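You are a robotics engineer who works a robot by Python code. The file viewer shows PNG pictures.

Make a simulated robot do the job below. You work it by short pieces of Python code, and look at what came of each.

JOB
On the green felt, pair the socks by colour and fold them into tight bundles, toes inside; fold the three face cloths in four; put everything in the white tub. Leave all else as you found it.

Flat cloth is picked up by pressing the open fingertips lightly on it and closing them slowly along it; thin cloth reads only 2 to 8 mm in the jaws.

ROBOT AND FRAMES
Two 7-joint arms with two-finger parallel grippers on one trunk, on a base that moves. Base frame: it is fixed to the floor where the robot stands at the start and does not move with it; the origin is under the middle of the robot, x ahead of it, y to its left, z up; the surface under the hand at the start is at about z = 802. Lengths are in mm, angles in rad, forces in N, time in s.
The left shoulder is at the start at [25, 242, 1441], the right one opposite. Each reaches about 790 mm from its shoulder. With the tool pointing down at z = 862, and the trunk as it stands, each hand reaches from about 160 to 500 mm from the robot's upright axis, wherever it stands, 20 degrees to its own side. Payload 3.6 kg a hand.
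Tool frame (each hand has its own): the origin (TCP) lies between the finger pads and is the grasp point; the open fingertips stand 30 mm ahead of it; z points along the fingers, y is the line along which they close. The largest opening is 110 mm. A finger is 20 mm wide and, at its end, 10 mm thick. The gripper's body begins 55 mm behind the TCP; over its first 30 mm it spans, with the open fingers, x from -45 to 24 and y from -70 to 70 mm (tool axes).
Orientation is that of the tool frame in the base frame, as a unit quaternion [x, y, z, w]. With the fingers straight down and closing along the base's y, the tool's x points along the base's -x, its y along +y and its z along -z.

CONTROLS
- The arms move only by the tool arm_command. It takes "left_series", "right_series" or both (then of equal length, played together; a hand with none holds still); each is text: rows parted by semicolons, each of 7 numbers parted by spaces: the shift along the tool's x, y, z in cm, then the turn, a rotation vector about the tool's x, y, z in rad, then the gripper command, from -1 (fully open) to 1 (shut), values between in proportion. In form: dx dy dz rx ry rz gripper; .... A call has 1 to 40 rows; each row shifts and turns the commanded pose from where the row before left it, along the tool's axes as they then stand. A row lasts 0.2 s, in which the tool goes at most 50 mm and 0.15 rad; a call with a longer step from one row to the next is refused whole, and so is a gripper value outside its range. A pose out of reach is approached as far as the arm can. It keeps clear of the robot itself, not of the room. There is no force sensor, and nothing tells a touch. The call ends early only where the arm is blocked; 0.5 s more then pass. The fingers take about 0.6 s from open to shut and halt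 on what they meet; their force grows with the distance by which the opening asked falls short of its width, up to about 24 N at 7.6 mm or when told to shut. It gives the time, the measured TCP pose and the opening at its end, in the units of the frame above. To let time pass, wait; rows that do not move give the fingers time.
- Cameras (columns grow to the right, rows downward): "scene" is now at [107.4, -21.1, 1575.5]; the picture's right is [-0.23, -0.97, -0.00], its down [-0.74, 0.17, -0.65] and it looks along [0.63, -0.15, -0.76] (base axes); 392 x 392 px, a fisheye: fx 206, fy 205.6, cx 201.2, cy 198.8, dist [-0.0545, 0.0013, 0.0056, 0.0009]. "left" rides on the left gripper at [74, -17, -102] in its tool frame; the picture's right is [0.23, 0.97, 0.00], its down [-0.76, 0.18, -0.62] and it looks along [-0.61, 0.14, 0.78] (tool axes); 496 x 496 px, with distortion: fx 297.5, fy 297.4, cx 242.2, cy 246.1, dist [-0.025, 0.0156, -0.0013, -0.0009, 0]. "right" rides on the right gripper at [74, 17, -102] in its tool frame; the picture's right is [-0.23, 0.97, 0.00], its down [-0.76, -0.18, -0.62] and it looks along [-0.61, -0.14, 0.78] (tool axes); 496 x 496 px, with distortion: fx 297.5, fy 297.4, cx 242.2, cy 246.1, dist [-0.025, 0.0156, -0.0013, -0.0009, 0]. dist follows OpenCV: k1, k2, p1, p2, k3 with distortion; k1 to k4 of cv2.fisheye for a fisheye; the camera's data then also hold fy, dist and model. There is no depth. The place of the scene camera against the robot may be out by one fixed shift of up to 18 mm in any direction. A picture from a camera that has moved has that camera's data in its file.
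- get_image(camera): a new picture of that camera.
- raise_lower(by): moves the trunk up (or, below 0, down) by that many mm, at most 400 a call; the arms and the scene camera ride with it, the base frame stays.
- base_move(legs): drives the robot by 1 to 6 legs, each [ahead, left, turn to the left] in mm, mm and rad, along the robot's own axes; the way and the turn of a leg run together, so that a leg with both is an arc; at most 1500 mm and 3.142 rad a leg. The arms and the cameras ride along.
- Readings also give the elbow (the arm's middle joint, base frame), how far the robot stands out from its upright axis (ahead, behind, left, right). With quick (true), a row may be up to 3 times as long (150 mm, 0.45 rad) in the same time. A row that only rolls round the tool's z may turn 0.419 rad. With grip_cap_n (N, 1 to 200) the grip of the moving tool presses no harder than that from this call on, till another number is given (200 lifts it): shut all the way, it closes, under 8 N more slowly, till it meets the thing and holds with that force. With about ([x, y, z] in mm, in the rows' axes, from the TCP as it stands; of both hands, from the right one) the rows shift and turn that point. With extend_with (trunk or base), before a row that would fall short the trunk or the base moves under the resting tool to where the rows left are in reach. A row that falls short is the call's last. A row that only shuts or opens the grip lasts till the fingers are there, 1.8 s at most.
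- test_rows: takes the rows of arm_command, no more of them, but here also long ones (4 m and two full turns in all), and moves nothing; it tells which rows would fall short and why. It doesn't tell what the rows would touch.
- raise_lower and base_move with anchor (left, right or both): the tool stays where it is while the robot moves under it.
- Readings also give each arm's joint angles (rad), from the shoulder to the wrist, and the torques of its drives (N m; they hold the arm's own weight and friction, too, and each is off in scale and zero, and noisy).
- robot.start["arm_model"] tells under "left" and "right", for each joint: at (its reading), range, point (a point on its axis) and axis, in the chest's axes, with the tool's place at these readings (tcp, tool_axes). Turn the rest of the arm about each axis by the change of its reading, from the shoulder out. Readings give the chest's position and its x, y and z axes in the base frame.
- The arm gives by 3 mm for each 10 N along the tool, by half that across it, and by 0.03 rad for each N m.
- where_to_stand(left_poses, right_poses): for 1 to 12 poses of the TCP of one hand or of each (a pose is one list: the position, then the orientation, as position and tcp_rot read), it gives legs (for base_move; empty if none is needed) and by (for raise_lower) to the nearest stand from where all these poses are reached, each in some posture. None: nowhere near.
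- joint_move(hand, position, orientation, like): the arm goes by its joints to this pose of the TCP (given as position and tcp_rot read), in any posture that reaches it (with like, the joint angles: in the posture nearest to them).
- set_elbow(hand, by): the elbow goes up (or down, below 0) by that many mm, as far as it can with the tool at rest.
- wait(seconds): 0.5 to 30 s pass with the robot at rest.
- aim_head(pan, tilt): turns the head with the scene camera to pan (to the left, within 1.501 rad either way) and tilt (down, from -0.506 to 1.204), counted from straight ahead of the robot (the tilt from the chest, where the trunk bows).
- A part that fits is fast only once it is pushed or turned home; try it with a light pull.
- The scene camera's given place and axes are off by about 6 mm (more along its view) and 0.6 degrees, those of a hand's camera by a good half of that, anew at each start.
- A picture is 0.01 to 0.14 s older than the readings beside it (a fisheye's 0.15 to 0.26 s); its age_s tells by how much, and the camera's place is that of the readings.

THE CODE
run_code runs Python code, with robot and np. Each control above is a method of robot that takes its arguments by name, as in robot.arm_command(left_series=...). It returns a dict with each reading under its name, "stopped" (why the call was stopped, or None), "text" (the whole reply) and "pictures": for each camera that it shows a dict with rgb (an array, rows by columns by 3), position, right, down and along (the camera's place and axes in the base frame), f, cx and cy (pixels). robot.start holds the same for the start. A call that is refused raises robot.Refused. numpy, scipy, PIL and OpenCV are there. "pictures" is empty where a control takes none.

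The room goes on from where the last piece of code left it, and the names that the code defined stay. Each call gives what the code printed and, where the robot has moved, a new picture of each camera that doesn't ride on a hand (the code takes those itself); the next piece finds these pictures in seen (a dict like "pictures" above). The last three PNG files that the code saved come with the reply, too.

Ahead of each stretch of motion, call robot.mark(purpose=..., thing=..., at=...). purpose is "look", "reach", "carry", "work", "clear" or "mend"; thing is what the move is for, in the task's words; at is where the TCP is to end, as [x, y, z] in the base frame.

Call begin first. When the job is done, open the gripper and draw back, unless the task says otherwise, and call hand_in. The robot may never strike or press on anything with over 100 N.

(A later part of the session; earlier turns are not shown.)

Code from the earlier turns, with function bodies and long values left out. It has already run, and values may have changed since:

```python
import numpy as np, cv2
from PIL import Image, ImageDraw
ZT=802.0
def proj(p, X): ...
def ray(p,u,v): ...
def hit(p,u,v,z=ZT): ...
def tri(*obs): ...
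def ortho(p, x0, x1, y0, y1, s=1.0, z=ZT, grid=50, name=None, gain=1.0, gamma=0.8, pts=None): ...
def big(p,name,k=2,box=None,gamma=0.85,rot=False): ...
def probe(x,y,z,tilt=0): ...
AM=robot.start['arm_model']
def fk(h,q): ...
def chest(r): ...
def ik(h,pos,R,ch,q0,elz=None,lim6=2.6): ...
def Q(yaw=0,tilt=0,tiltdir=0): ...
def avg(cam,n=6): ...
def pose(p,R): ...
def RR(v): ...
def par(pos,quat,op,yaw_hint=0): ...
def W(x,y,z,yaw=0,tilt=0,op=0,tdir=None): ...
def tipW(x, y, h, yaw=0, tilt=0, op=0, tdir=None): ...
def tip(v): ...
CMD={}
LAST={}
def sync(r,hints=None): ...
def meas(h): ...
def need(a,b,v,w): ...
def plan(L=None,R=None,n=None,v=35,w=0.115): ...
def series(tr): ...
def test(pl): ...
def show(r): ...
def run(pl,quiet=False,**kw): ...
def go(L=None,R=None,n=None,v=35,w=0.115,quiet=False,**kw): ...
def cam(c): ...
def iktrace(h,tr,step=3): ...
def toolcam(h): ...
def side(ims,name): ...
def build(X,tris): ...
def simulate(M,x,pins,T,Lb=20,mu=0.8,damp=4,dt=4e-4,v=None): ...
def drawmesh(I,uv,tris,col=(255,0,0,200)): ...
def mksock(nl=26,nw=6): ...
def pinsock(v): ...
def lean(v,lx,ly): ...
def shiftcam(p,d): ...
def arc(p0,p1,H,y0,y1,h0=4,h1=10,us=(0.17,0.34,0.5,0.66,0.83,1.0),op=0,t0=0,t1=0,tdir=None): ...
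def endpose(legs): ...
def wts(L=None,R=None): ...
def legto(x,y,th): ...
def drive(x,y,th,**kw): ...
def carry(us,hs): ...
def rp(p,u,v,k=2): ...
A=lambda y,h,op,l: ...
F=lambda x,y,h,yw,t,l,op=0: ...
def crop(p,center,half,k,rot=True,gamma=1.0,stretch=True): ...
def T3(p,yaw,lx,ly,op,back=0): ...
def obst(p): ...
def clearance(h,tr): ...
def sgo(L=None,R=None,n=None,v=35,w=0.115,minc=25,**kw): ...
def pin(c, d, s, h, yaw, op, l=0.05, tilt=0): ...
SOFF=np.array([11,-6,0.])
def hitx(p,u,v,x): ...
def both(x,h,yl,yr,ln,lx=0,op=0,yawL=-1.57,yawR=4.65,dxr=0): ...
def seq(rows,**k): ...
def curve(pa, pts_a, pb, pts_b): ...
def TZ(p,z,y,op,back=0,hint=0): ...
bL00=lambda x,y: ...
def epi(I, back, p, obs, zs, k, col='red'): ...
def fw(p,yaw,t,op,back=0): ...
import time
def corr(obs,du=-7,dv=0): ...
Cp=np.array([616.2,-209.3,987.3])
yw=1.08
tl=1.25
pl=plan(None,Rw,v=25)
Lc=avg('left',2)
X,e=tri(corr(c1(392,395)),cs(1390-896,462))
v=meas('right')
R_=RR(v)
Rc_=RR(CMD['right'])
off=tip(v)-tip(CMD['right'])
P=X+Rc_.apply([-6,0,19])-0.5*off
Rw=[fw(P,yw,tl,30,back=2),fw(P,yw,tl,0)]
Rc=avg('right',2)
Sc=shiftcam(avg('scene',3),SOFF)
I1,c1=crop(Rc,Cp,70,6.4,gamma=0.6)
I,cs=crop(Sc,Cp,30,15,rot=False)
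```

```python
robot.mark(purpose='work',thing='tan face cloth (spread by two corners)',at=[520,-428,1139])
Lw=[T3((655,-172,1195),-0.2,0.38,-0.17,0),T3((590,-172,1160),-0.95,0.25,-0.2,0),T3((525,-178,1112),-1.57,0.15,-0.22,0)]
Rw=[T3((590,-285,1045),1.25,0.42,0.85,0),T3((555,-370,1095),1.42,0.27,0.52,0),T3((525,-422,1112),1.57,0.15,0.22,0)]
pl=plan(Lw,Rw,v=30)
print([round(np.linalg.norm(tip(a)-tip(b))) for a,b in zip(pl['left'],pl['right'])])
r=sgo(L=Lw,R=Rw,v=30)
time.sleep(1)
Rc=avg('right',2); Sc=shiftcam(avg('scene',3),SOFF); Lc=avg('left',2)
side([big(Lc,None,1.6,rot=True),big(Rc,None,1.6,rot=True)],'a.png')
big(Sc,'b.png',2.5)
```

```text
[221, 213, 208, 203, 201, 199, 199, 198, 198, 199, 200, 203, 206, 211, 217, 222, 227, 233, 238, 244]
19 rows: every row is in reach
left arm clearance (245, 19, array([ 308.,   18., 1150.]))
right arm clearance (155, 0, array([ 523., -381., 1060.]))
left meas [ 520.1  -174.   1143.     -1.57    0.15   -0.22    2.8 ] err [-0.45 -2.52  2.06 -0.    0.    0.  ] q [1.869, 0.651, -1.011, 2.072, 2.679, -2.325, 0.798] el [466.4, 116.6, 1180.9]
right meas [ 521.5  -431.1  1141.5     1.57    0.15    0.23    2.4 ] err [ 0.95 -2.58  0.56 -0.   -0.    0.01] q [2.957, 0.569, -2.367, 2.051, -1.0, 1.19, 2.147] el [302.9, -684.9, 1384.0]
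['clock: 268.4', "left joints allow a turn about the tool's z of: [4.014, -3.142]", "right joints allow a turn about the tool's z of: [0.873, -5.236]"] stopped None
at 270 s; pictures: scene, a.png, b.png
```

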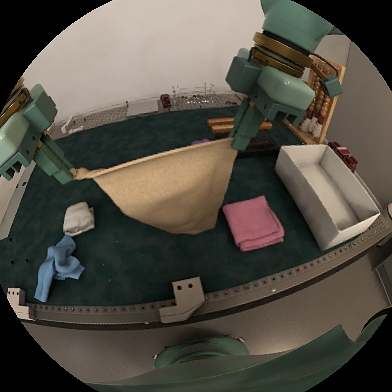

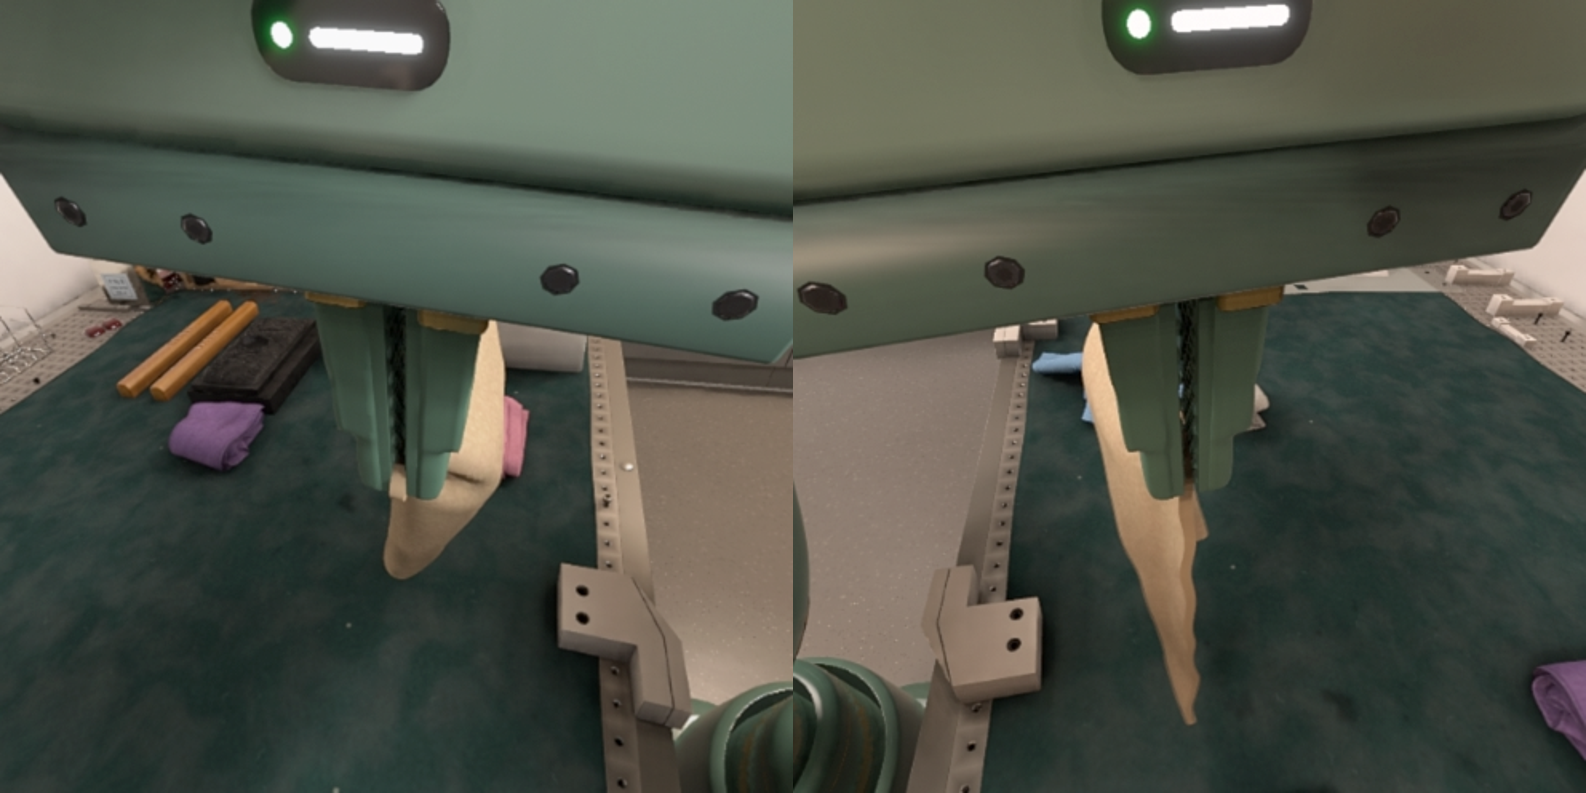

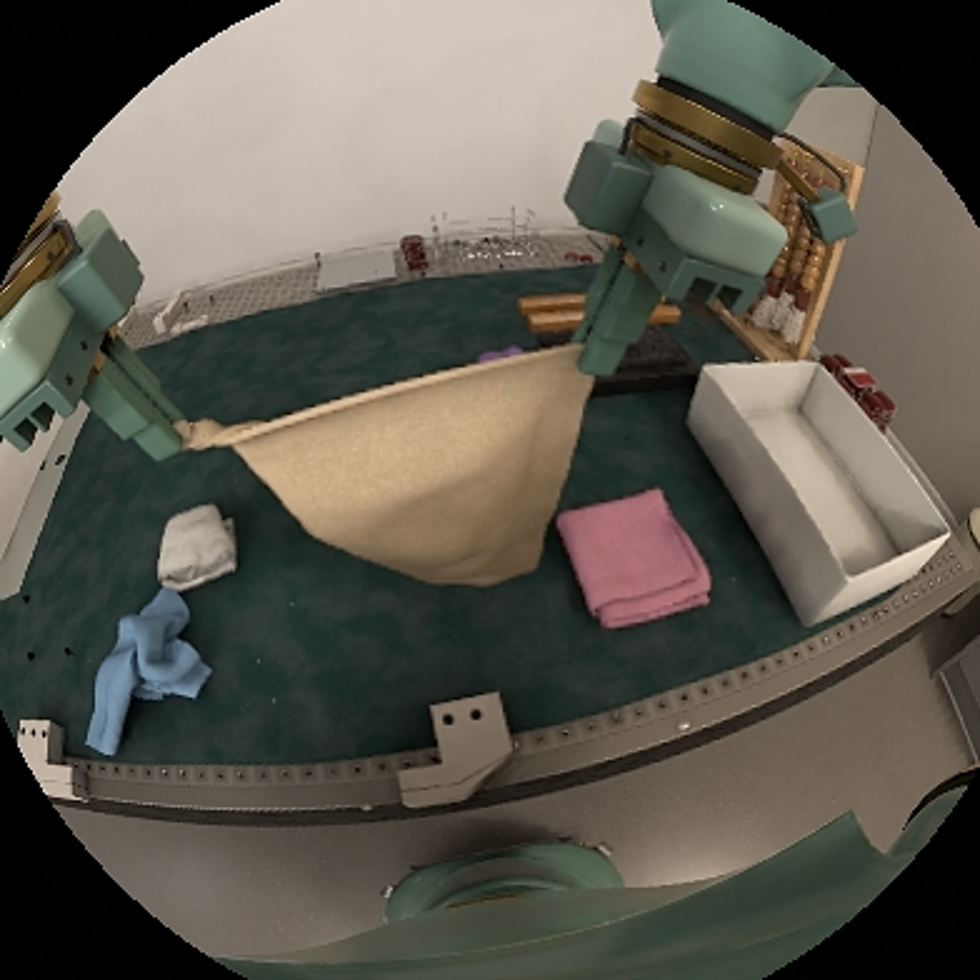

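```python
Rc=avg('right',3); Sc=shiftcam(avg('scene',6),SOFF); Lc=avg('left',3)
I,cs=crop(Sc,(525,-205,1105),28,16,rot=False); I2,c2=crop(Lc,(525,-185,1110),70,6.4)
side([I,I2],'a.png')
I1,c1=crop(Rc,(525,-380,1000),130,3.5); I3,c3=crop(Sc,(525,-300,1000),100,4.5,rot=False)
side([I1,I3],'b.png')
```

```text
at 270 s; pictures: a.png, b.png
```

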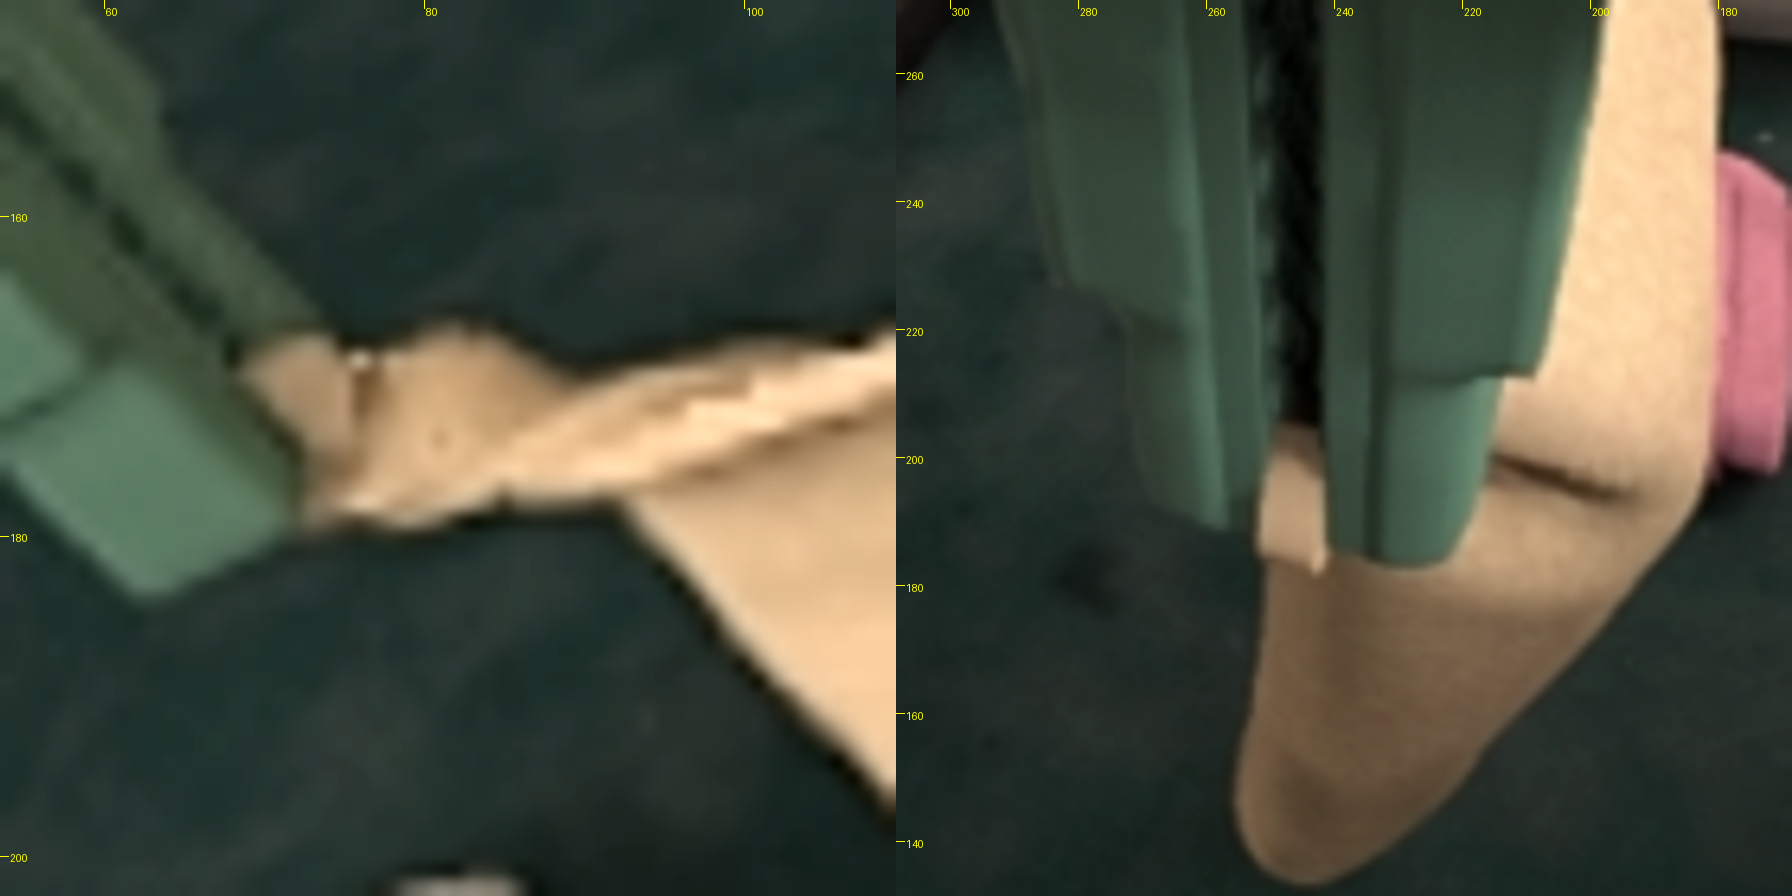

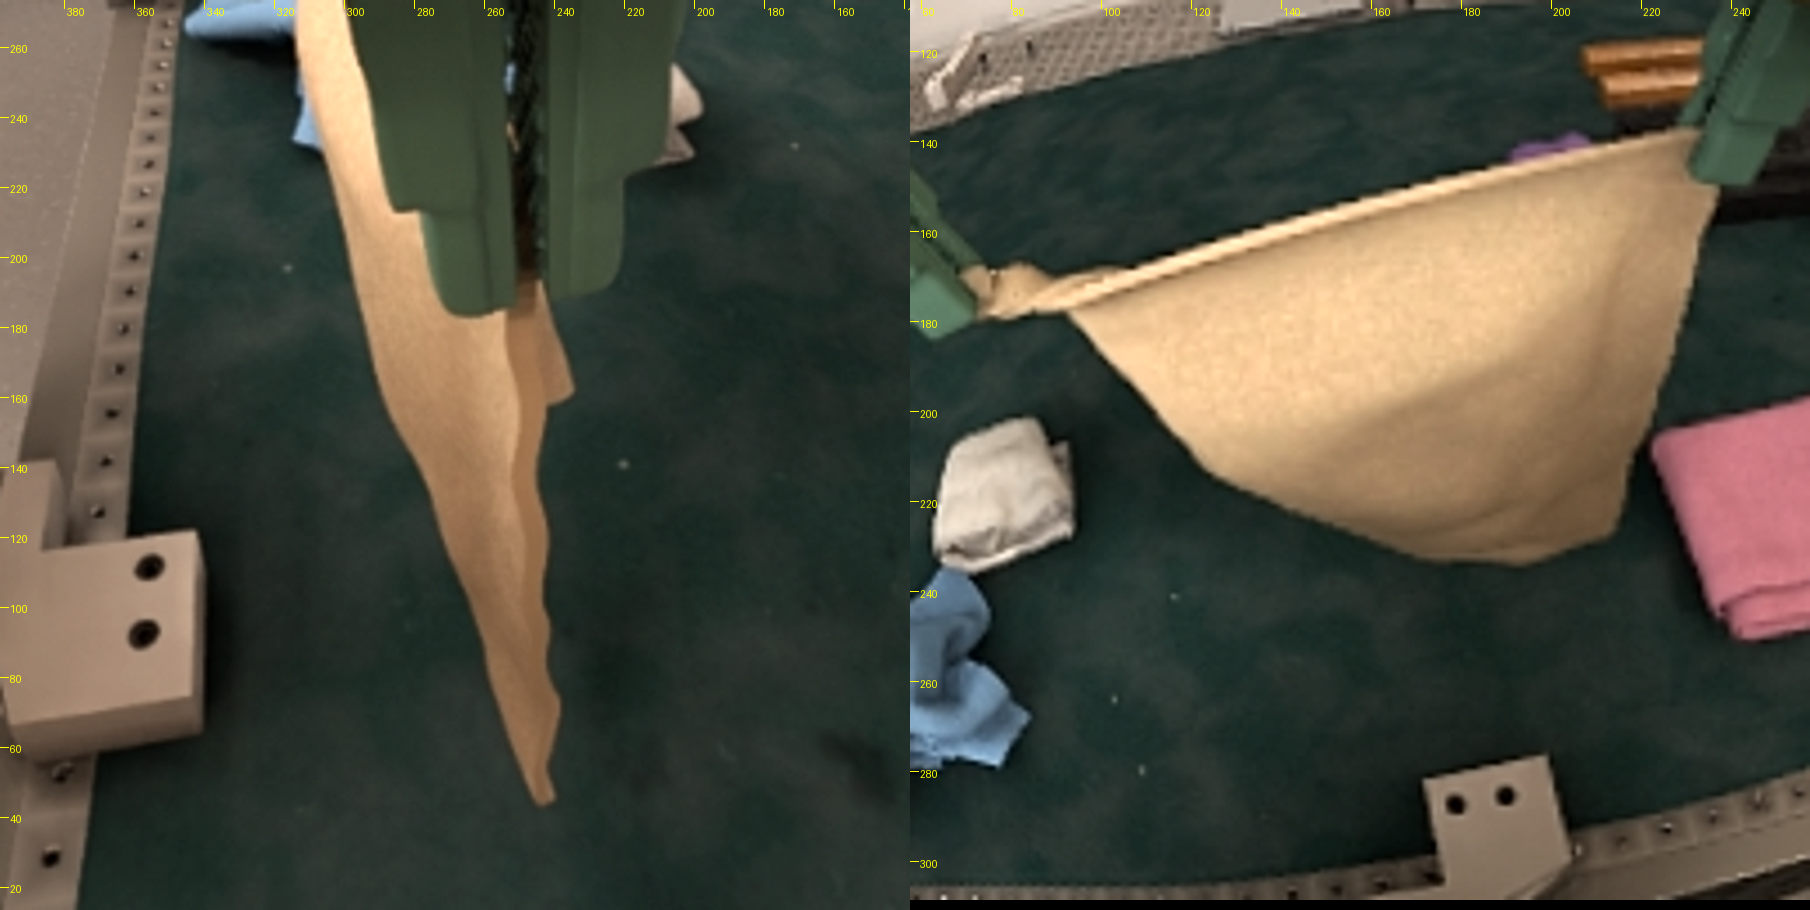

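```python
print(np.array(AM['left']['range']))
ch=chest(LAST); q0=np.array(LAST['left_joint angles'])
for (x,h,lx,ly) in [(525,308,0.15,-0.22),(500,262,0.15,-0.1),(630,180,0,-0.1),(715,118,0,-0.1),(595,108,0.1,-0.1),(540,22,0.4,-0.1)]:
    out=[]
    for elz in (950,1050,1150,1250,1350):
        v=T3((x,-178,ZT+h),0,lx,ly,0); q=q0.copy(); q[6]=2.0
        for it in range(2): q,e,el=ik('left',v[:3],RR(v),ch,q,elz=elz,lim6=2.9)
        out.append((el.round().astype(int).tolist(),round(3.0-q[6],2),q[4:6].round(2).tolist(),round(e,1)))
    print(x,h); [print('   ',o) for o in out]
```

```text
[[-1.15  2.97]
 [-0.4   2.57]
 [-2.57  2.57]
 [ 0.03  2.51]
 [-2.86  2.86]
 [-2.86  2.86]
 [-3.    3.  ]]
525 308
    ([478, 98, 1144], np.float64(0.38), [2.83, -2.62], 0.4)
    ([478, 98, 1144], np.float64(0.38), [2.83, -2.62], 0.2)
    ([476, 102, 1150], np.float64(0.44), [2.79, -2.56], 0.0)
    ([424, 142, 1250], np.float64(1.01), [2.56, -1.86], 0.0)
    ([355, 123, 1350], np.float64(1.45), [2.65, -1.35], 0.0)
500 262
    ([481, 92, 1131], np.float64(0.22), [2.83, -2.67], 0.3)
    ([481, 92, 1131], np.float64(0.22), [2.83, -2.67], 0.2)
    ([476, 102, 1150], np.float64(0.38), [2.72, -2.49], 0.0)
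    ([433, 130, 1250], np.float64(0.87), [2.48, -1.85], 0.0)
    ([371, 108, 1350], np.float64(1.28), [2.51, -1.33], 0.0)
630 180
    ([487, 45, 1050], np.float64(0.58), [2.61, -2.9], 0.1)
    ([487, 45, 1050], np.float64(0.58), [2.61, -2.89], 0.0)
    ([483, 88, 1150], np.float64(1.19), [2.33, -2.03], 0.0)
    ([465, 77, 1250], np.float64(1.52), [2.44, -1.52], 0.0)
    ([435, 8, 1338], np.float64(1.98), [2.82, -1.09], 0.0)
715 118
    ([486, -37, 1008], np.float64(1.08), [2.02, -2.9], 0.1)
    ([496, 11, 1050], np.float64(1.34), [2.0, -2.38], 0.0)
    ([501, 39, 1150], np.float64(1.63), [2.24, -1.75], 0.0)
    ([491, -11, 1250], np.float64(2.05), [2.76, -1.23], 0.0)
    ([489, -20, 1258], np.float64(2.1), [2.83, -1.19], 0.1)
595 108
    ([446, 50, 969], np.float64(0.57), [2.34, -2.9], 0.0)
    ([463, 100, 1050], np.float64(0.99), [2.04, -2.16], 0.0)
    ([469, 113, 1150], np.float64(1.19), [2.01, -1.64], 0.0)
    ([463, 82, 1250], np.float64(1.4), [2.09, -1.15], 0.0)
    ([447, 22, 1318], np.float64(1.69), [2.31, -0.76], 0.0)
540 22
    ([391, 116, 950], np.float64(0.93), [1.35, -2.13], 0.0)
    ([442, 132, 1050], np.float64(0.81), [1.31, -1.75], 0.0)
    ([475, 104, 1150], np.float64(0.67), [1.23, -1.38], 0.0)
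    ([484, 24, 1250], np.float64(0.43), [1.05, -0.96], 0.0)
    ([484, 19, 1254], np.float64(0.41), [1.04, -0.94], 0.1)
at 270 s; pictures: none, as the robot has not moved
```

```python
robot.mark(purpose='mend',thing='tan face cloth (untwist the left corner)',at=[560,-180,1141])
Lw=[T3((540,-200,1112),-0.2,0.08,-0.2,0),T3((560,-196,1112),1.3,0.0,-0.15,0)]
Rw=[T3((540,-420,1112),1.57,0.12,0.2,0),T3((560,-420,1112),1.57,0.1,0.2,0)]
pl=plan(Lw,Rw,v=30,w=0.135); t=test(pl); iktrace('left',pl['left'],4)
```

```text
23 rows: every row is in reach
0 [ 520.55 -171.48 1140.94   -1.57] [ 1.86  0.66 -1.01  2.07  2.68 -2.32  0.79] err 0.0 el [ 463.  118. 1178.]
4 [ 526.39 -183.34 1141.08   -1.07] [ 1.95  0.65 -1.14  2.02  2.63 -2.19  1.18] err 0.0 el [ 461.  115. 1200.]
8 [ 532.65 -191.79 1141.21   -0.57] [ 2.05  0.64 -1.27  1.97  2.62 -2.07  1.57] err 0.0 el [ 457.  111. 1222.]
12 [ 539.33 -194.04 1141.34   -0.08] [ 2.15  0.64 -1.4   1.92  2.63 -1.98  1.96] err 0.0 el [ 450.  110. 1243.]
16 [ 546.45 -193.86 1141.46    0.42] [ 2.25  0.63 -1.54  1.87  2.65 -1.89  2.35] err 0.0 el [ 442.  107. 1265.]
20 [ 554.03 -192.98 1141.58    0.92] [ 2.35  0.6  -1.69  1.82  2.7  -1.82  2.74] err 0.0 el [ 434.  100. 1286.]
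23 [ 560.   -191.52 1141.66    1.3 ] [ 2.48  0.56 -1.87  1.78  2.76 -1.72  2.97] err 0.0 el [ 420.   90. 1314.]
at 270 s; pictures: scene
```

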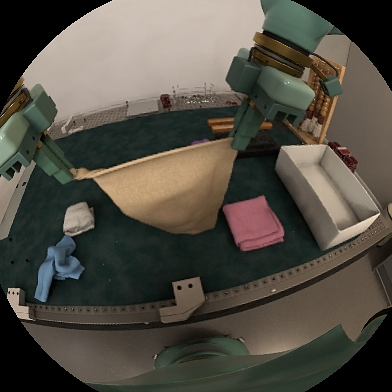

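```python
r=run(pl)
time.sleep(1)
Rc=avg('right',2); Sc=shiftcam(avg('scene',3),SOFF); Lc=avg('left',2)
side([big(Lc,None,1.6,rot=True),big(Rc,None,1.6,rot=True)],'a.png')
I3,c3=crop(Sc,(560,-300,1000),100,4.5,rot=False); I,cs=crop(Sc,(560,-215,1095),28,16,rot=False); side([I3,I],'b.png')
```

```text
left meas [ 560.1  -195.7  1142.3     1.3     0.     -0.14    2.8 ] err [ 0.1  -4.18  0.64 -0.    0.    0.01] q [2.457, 0.56, -1.829, 1.777, 2.752, -1.747, 3.005] el [424.6, 90.3, 1308.0]
right meas [ 558.2  -428.1  1140.6     1.57    0.11    0.21    2.4 ] err [ 1.18 -2.15 -0.65 -0.    0.01  0.01] q [2.642, 0.634, -2.056, 1.878, -1.306, 1.487, 2.15] el [364.7, -700.4, 1333.9]
['clock: 274.8', "left joints allow a turn about the tool's z of: [6.283, -0.175]", "right joints allow a turn about the tool's z of: [0.873, -5.061]"] stopped None
at 276 s; pictures: scene, a.png, b.png
```

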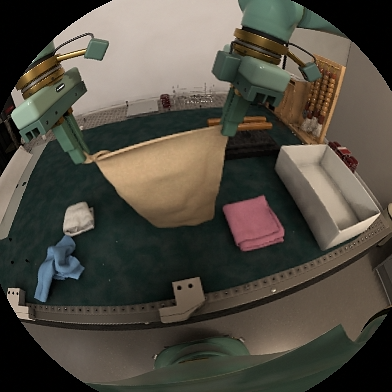

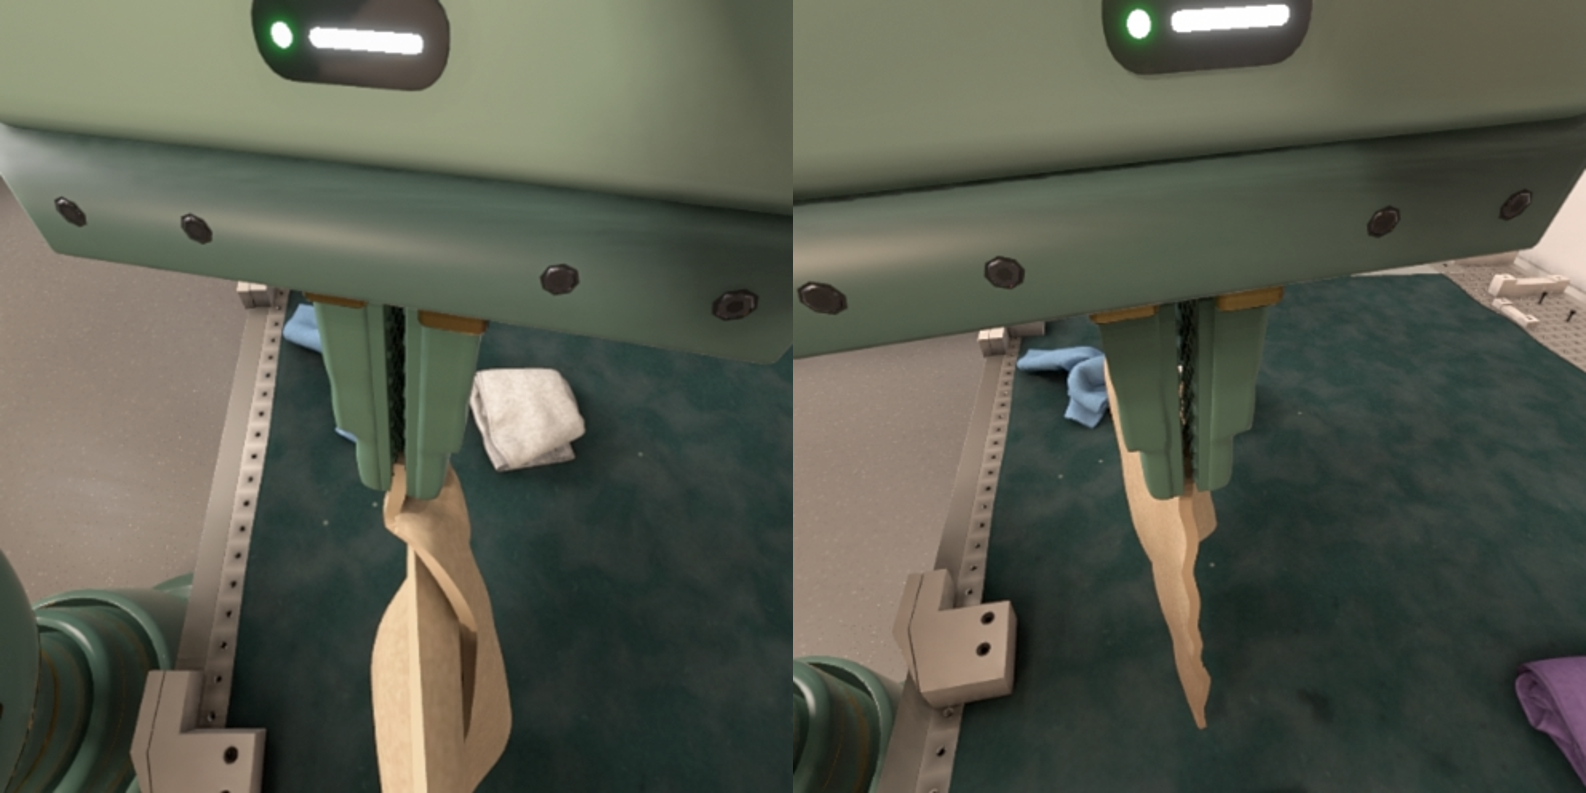

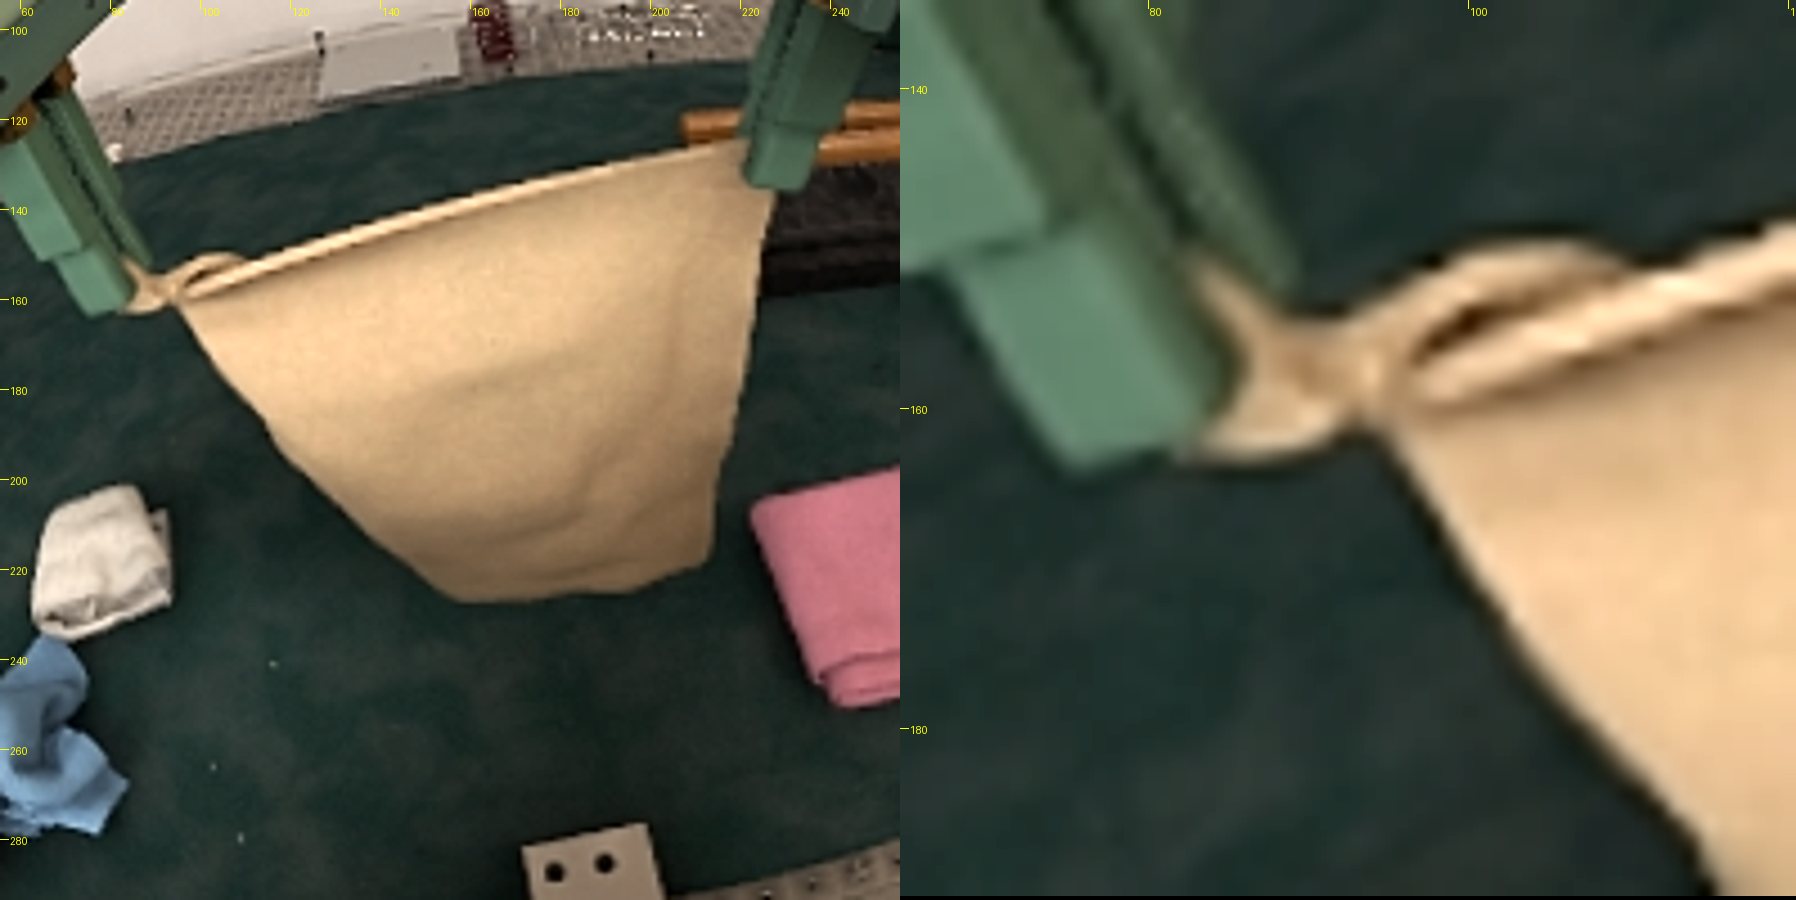

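```python
ch=chest(LAST); q0=np.array(LAST['left_joint angles']); qr=np.array(LAST['right_joint angles'])
def pts(h,q): 
    a,B,P=fk(h,q); c,C_=ch; return (C_@np.vstack([P[1],P[3],P[5],a]).T).T+c
def segd(P,Q_):
    A=np.vstack([np.linspace(P[i],P[i+1],15) for i in range(3)]); B=np.vstack([np.linspace(Q_[i],Q_[i+1],15) for i in range(3)])
    return np.linalg.norm(A[:,None]-B[None],axis=2).min()
for (y,h,lx,ly) in [(-170,308,0.1,0),(-135,290,0.1,0),(-150,262,0.1,0),(-280,180,0.1,-0.1),(-355,118,0.2,-0.1),(-245,108,0.1,-0.1),(-180,22,0.1,-0.2)]:
    w=T3((490,y,ZT+h),0.3,0.15,0.15,0); q2,e2,el2=ik('right',w[:3],RR(w),ch,qr,lim6=2.8)
    print(y,h,'R',q2.round(2),round(e2,1),el2.round())
    for elz in (1100,1200,1300):
        v=T3((728,y,ZT+h),1.2,lx,ly,0); q=q0.copy(); q[6]=2.5
        for it in range(2): q,e,el=ik('left',v[:3],RR(v),ch,q,elz=elz,lim6=2.8)
        print('    ',el.round(),'maxyaw',round(1.2+3.0-q[6],2),q[3:6].round(2),round(e,1),'d',round(segd(pts('left',q),pts('right',q2))))
```

```text
-170 308 R [ 2.94 -0.37 -2.44  1.36 -0.2   1.4   2.97] 60.0 [ 323. -403. 1390.]
     [ 503.   -3. 1207.] maxyaw 1.23 [ 1.01  2.45 -2.52] 0.1 d 138
     [ 503.   -3. 1208.] maxyaw 1.23 [ 1.    2.45 -2.52] 0.0 d 138
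     [ 466.  -10. 1300.] maxyaw 1.75 [ 1.    2.78 -1.85] 0.0 d 129
-135 290 R [ 2.94 -0.37 -2.41  1.44 -0.06  1.2   2.97] 64.7 [ 322. -402. 1390.]
     [ 501.   28. 1188.] maxyaw 1.23 [ 1.11  2.42 -2.54] 0.1 d 161
     [ 498.   33. 1200.] maxyaw 1.31 [ 1.11  2.43 -2.43] 0.0 d 163
     [ 461.   18. 1300.] maxyaw 1.81 [ 1.11  2.74 -1.76] 0.0 d 158
-150 262 R [ 2.94 -0.37 -2.44  1.56  0.03  1.05  2.97] 60.5 [ 323. -403. 1390.]
     [ 505.   23. 1167.] maxyaw 1.23 [ 1.15  2.34 -2.5 ] 0.1 d 168
     [ 498.   33. 1200.] maxyaw 1.39 [ 1.15  2.37 -2.24] 0.0 d 172
     [ 463.    7. 1300.] maxyaw 1.85 [ 1.15  2.74 -1.63] 0.0 d 164
-280 180 R [ 2.94 -0.23 -2.54  2.1   0.23  0.44  2.97] 32.3 [ 329. -445. 1404.]
     [ 512.  -68. 1100.] maxyaw 1.29 [ 1.03  1.92 -2.31] 0.0 d 200
     [ 508.  -47. 1200.] maxyaw 1.57 [ 1.03  2.34 -1.68] 0.0 d 218
     [ 484.  -84. 1266.] maxyaw 1.9 [ 1.03  2.83 -1.32] 0.1 d 207
-355 118 R [ 2.6   0.18 -2.41  2.28  1.94 -0.6   1.54] 0.0 [ 412. -573. 1353.]
     [ 506. -108. 1100.] maxyaw 1.42 [ 0.94  1.75 -1.85] 0.0 d 205
     [ 499. -121. 1200.] maxyaw 1.66 [ 0.94  2.38 -1.28] 0.0 d 207
     [ 479. -155. 1234.] maxyaw 1.9 [ 0.94  2.83 -1.08] 0.1 d 196
-245 108 R [ 2.82 -0.37 -2.52  2.09  0.44  0.21  2.97] 23.8 [ 352. -405. 1373.]
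     [ 510.  -12. 1100.] maxyaw 1.48 [ 1.15  1.95 -1.88] 0.0 d 227
     [ 507.  -25. 1200.] maxyaw 1.74 [ 1.15  2.36 -1.34] 0.0 d 233
     [ 492.  -73. 1252.] maxyaw 2.05 [ 1.15  2.82 -1.06] 0.1 d 221
-180 22 R [ 2.22 -0.33 -2.26  1.76  1.89 -0.71  1.83] 0.0 [ 458. -414. 1247.]
     [ 496.   53. 1100.] maxyaw 1.8 [ 1.24  1.98 -1.35] 0.0 d 224
     [ 505.   -5. 1200.] maxyaw 2.21 [ 1.24  2.61 -0.83] 0.0 d 221
     [ 505.   -8. 1203.] maxyaw 2.23 [ 1.24  2.64 -0.82] 0.1 d 220
at 276 s; pictures: none, as the robot has not moved
```

```python
robot.mark(purpose='mend',thing='tan face cloth (let the twist drop out, regrip the left corner)',at=[556,-138,990])
Lw=[T3((565,-200,1095),1.2,0.0,-0.15,30),T3((560,-150,1085),0.6,0.12,-0.3,36),T3((555,-135,1030),-0.3,0.35,-0.6,36),fw((572,-160,975),-1.0,1.12,36)]
Rw=[T3((565,-420,1120),1.57,0.14,0.2,0),T3((590,-395,1150),1.57,0.25,0.2,0),T3((635,-350,1178),1.57,0.35,0.2,0),T3((660,-325,1185),1.57,0.4,0.2,0)]
pl=plan(Lw,Rw,v=30,w=0.135,n=[2,None,None,None]); t=test(pl); iktrace('left',pl['left'],5); iktrace('right',pl['right'],8); print(clearance('left',pl['left']))
```

```text
23 rows: every row is in reach
0 [ 560.   -191.52 1141.66    1.3 ] [ 2.48  0.56 -1.87  1.78  2.76 -1.72  2.97] err 0.0 el [ 421.   90. 1314.]
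5 [ 561.79 -171.66 1118.67    0.93] [ 2.36  0.69 -1.76  1.89  2.61 -1.7   2.64] err 0.0 el [ 424.  124. 1277.]
10 [ 553.14 -132.61 1103.86    0.38] [ 2.18  0.96 -1.56  2.1   2.4  -1.6   2.05] err 0.0 el [ 393.  187. 1218.]
15 [ 545.65 -118.9  1061.72   -0.19] [ 1.9   1.19 -1.43  2.3   2.08 -1.29  1.34] err 0.0 el [ 350.  228. 1161.]
20 [ 549.54 -124.68 1017.4    -0.71] [ 1.62  1.33 -1.43  2.4   1.65 -0.78  0.63] err 0.0 el [ 311.  247. 1126.]
23 [ 557.41 -137.28  988.07   -1.  ] [ 1.43  1.33 -1.47  2.38  1.23 -0.42  0.35] err 0.0 el [ 307.  247. 1105.]
0 [ 557.02 -425.95 1141.25    1.57] [ 2.64  0.63 -2.06  1.87 -1.3   1.49  2.15] err 0.0 el [ 366. -697. 1334.]
8 [ 582.63 -400.9  1178.48    1.57] [ 2.68  0.54 -2.02  1.79 -1.35  1.45  2.19] err 0.0 el [ 367. -673. 1352.]
16 [ 624.78 -355.84 1205.6     1.57] [ 2.65  0.37 -1.99  1.58 -1.37  1.43  2.19] err 0.0 el [ 386. -623. 1362.]
23 [ 648.4  -330.8  1212.05    1.57] [ 2.62  0.28 -1.99  1.46 -1.38  1.4   2.19] err 0.0 el [ 398. -595. 1361.]
(166, 23, array([ 465.,    7., 1071.]))
at 276 s; pictures: scene
```

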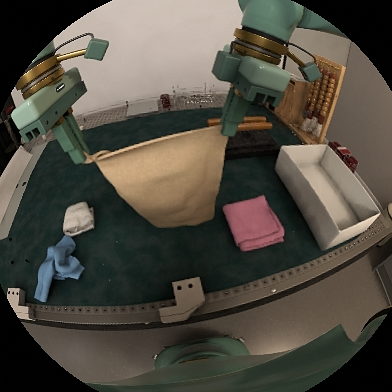

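```python
r=run(pl)
time.sleep(2.5)
Rc=avg('right',2); Sc=shiftcam(avg('scene',4),SOFF); Lc=avg('left',3)
side([big(Lc,None,1.6,rot=True),big(Rc,None,1.6,rot=True)],'a.png')
I3,cs=crop(Sc,(650,-320,1000),80,6,rot=False); I3.save('b.png')
```

```text
left meas [ 559.1  -139.    990.1    -1.      0.61   -0.94   35.8 ] err [ 1.69 -1.72  2.03 -0.    0.    0.  ] q [1.306, 1.319, -1.337, 2.386, 1.25, -0.461, 0.344] el [306.9, 243.3, 1099.3]
right meas [ 648.   -332.9  1212.3     1.57    0.4     0.21    2.4 ] err [-0.4  -2.1   0.25  0.    0.    0.01] q [2.613, 0.29, -1.976, 1.471, -1.398, 1.407, 2.197] el [400.4, -599.5, 1360.2]
['clock: 280.9', "left joints allow a turn about the tool's z of: [4.538, -2.618]", "right joints allow a turn about the tool's z of: [0.873, -5.061]"] stopped None
at 283 s; pictures: scene, a.png, b.png
```

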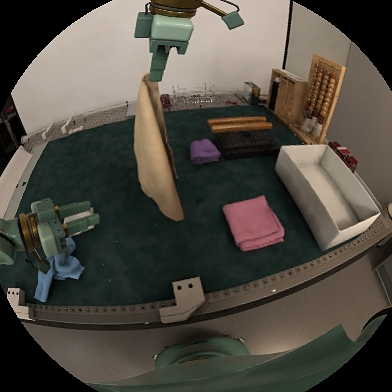

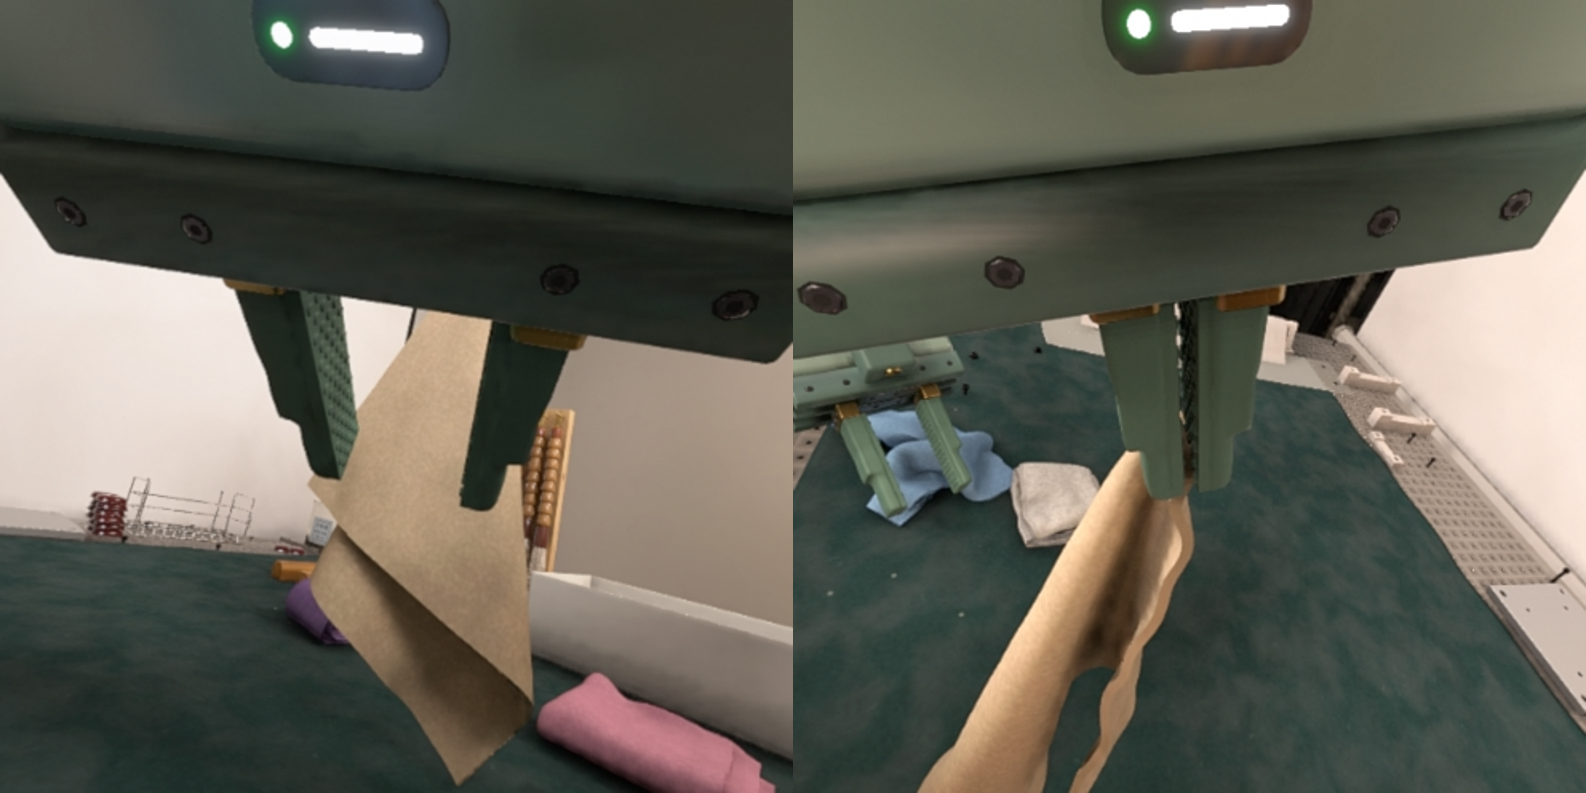

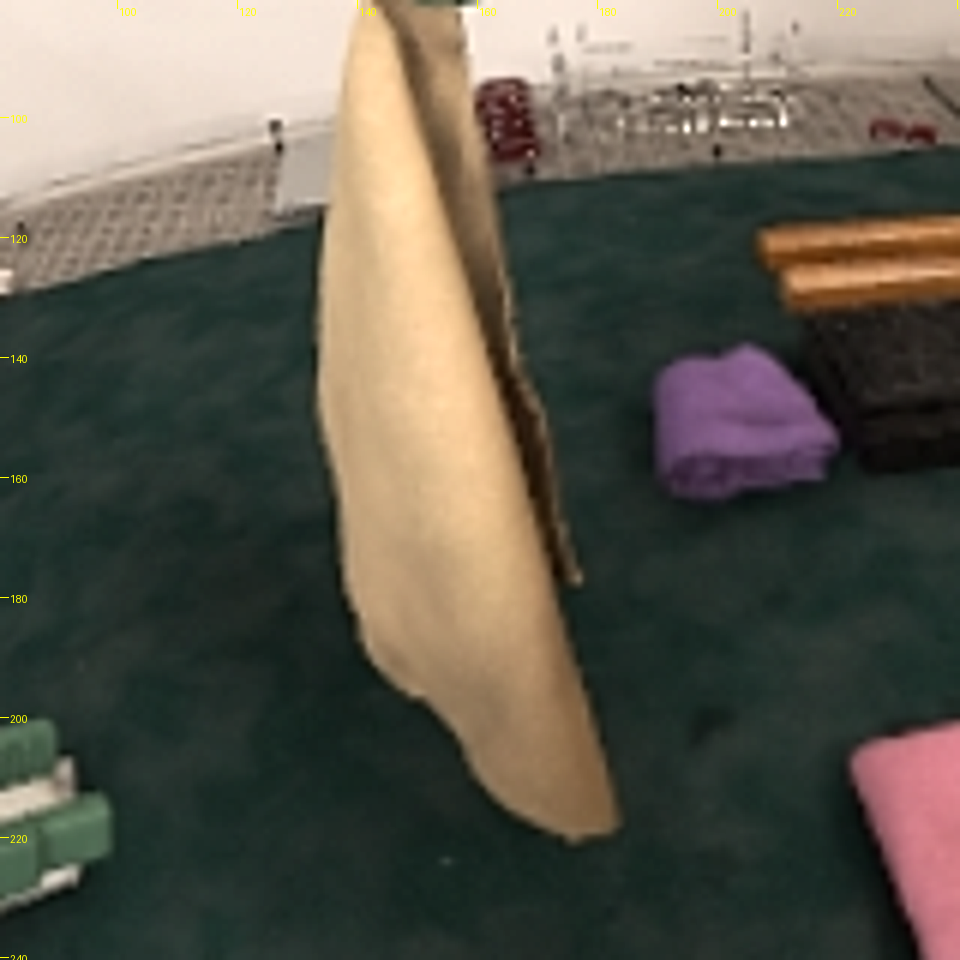

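```python
Rc=avg('right',2); Sc=shiftcam(avg('scene',4),SOFF); Lc=avg('left',3)
I3,cs=crop(Sc,(650,-320,1000),80,5.5,rot=False)
I2,c2=crop(Lc,(660,-300,930),160,2.75)
Cc=np.array([660,-333,1197.])
d=ImageDraw.Draw(I3)
ob=rp(Lc,310,483,1.6); o=np.array(Lc['position']); dr=ray(*ob); _,u00,v00=cs(0,0)
for s in range(240,440,20):
    X=o+s*dr; u,v=proj(Sc,X)[0]; x,y=(u-u00)*5.5,(v-v00)*5.5
    d.ellipse([x-3,y-3,x+3,y+3],fill='red'); d.text((x-30,y-4),str(s),fill='red'); print(s,X.round(),round(np.linalg.norm(X-Cc)),(495.5-proj(Rc,X)[0])*1.6)
side([I2,I3],'a.png')
```

```text
240 [ 661. -199.  966.] 267 [265.71 550.27]
260 [ 677. -212.  966.] 262 [287.15 564.49]
280 [ 692. -225.  966.] 257 [309.02 578.95]
300 [ 707. -238.  965.] 255 [331.32 593.68]
320 [ 723. -251.  965.] 254 [354.05 608.66]
340 [ 738. -264.  965.] 254 [377.21 623.9 ]
360 [ 753. -277.  965.] 256 [400.82 639.41]
380 [ 768. -289.  965.] 260 [424.87 655.19]
400 [ 784. -302.  965.] 265 [449.38 671.26]
420 [ 799. -315.  965.] 271 [474.35 687.62]
at 283 s; pictures: a.png
```

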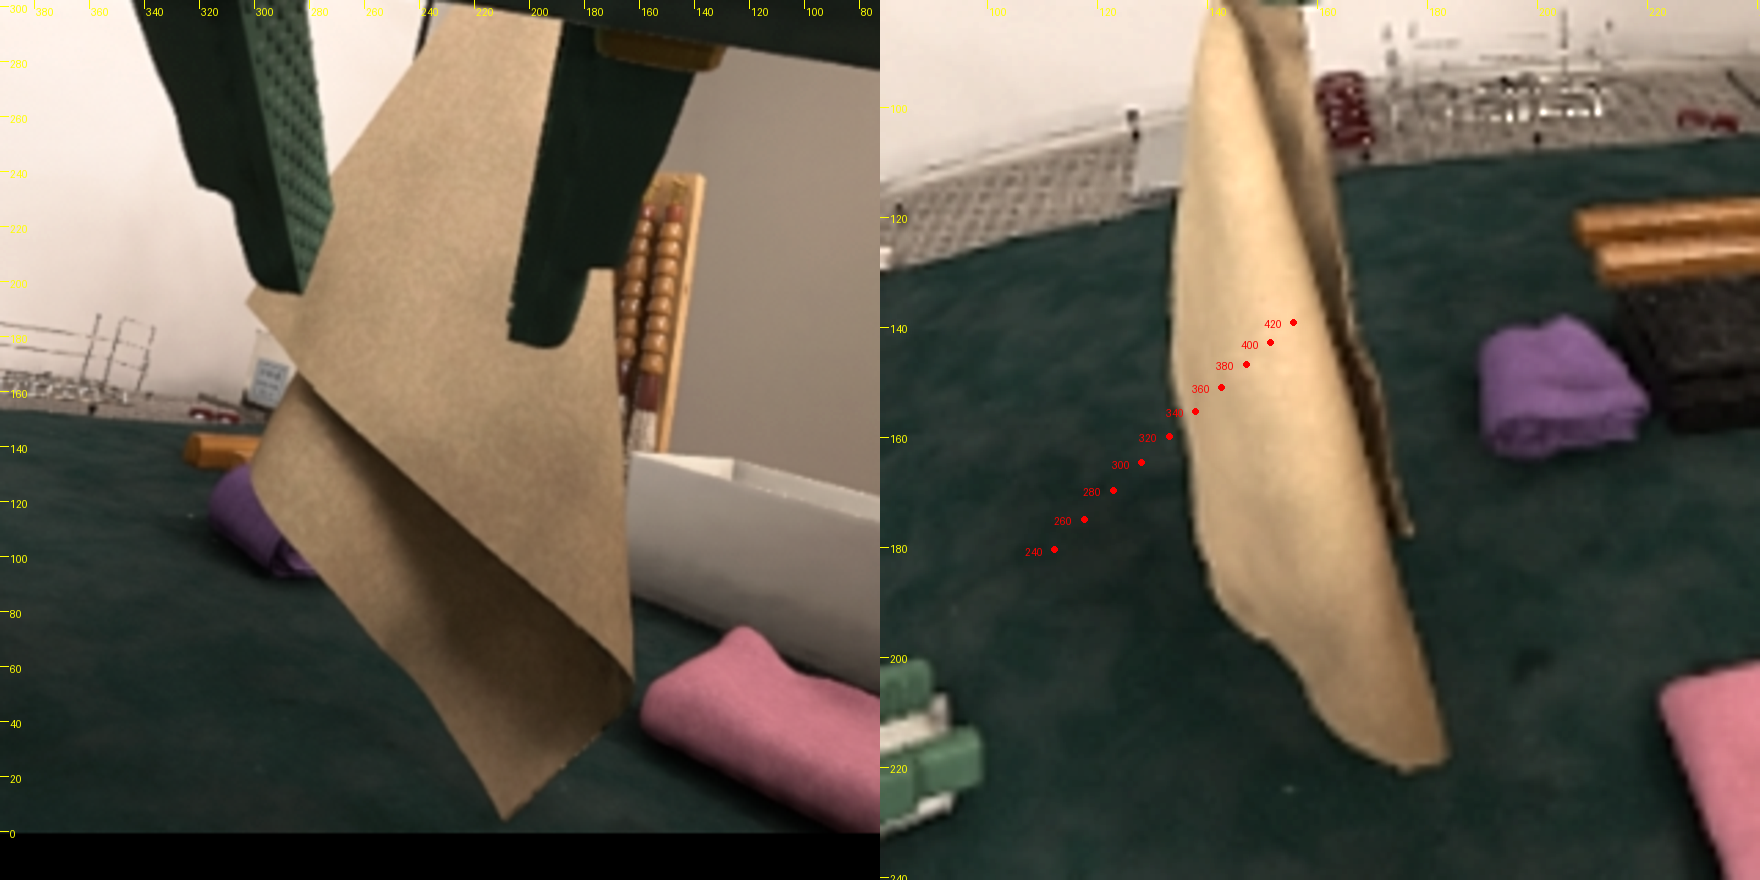

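```python
robot.mark(purpose='mend',thing='tan face cloth (turn its corner to the left hand)',at=[655,-345,1228])
Rw=[T3((660,-332,1200),2.3,0.28,0.27,0),T3((660,-337,1200),3.5,0.15,0.33,0)]
pl=plan(None,Rw,v=30,w=0.11); t=test(pl); iktrace('right',pl['right'],6)
if 'every row' in t:
    r=run(pl); time.sleep(3)
    Rc=avg('right',2); Sc=shiftcam(avg('scene',4),SOFF); Lc=avg('left',3)
    side([big(Lc,None,1.6,rot=True),big(Rc,None,1.6,rot=True)],'a.png')
    I3,cs=crop(Sc,(630,-300,1000),80,6,rot=False); I3.save('b.png')
```

```text
18 rows: every row is in reach
0 [ 648.4  -330.8  1212.05    1.57] [ 2.61  0.28 -1.98  1.46 -1.4   1.41  2.2 ] err 0.0 el [ 399. -596. 1360.]
6 [ 651.39 -338.95 1227.23    2.19] [ 2.56  0.3  -1.92  1.34 -1.35  1.55  1.42] err 0.0 el [ 408. -600. 1350.]
12 [ 653.74 -343.86 1227.97    2.84] [ 2.51  0.3  -1.88  1.26 -1.34  1.64  0.69] err 0.0 el [ 417. -602. 1339.]
18 [ 655.6  -346.68 1228.05    3.5 ] [ 2.47  0.3  -1.85  1.2  -1.35  1.72 -0.04] err 0.0 el [ 425. -601. 1330.]
left meas [ 559.3  -139.    990.1    -1.      0.61   -0.94   35.8 ] err [ 1.89 -1.72  2.03  0.    0.    0.  ] q [1.307, 1.319, -1.337, 2.386, 1.251, -0.461, 0.344] el [306.9, 243.3, 1099.3]
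right meas [ 656.7  -349.5  1229.4     3.5     0.15    0.33    2.4 ] err [ 1.1  -2.82  1.35  0.   -0.   -0.  ] q [2.463, 0.305, -1.831, 1.197, -1.37, 1.733, -0.037] el [426.6, -604.3, 1328.5]
['clock: 288.0', "right joints allow a turn about the tool's z of: [3.142, -2.967]"] stopped None
at 289 s; pictures: scene, a.png, b.png
```

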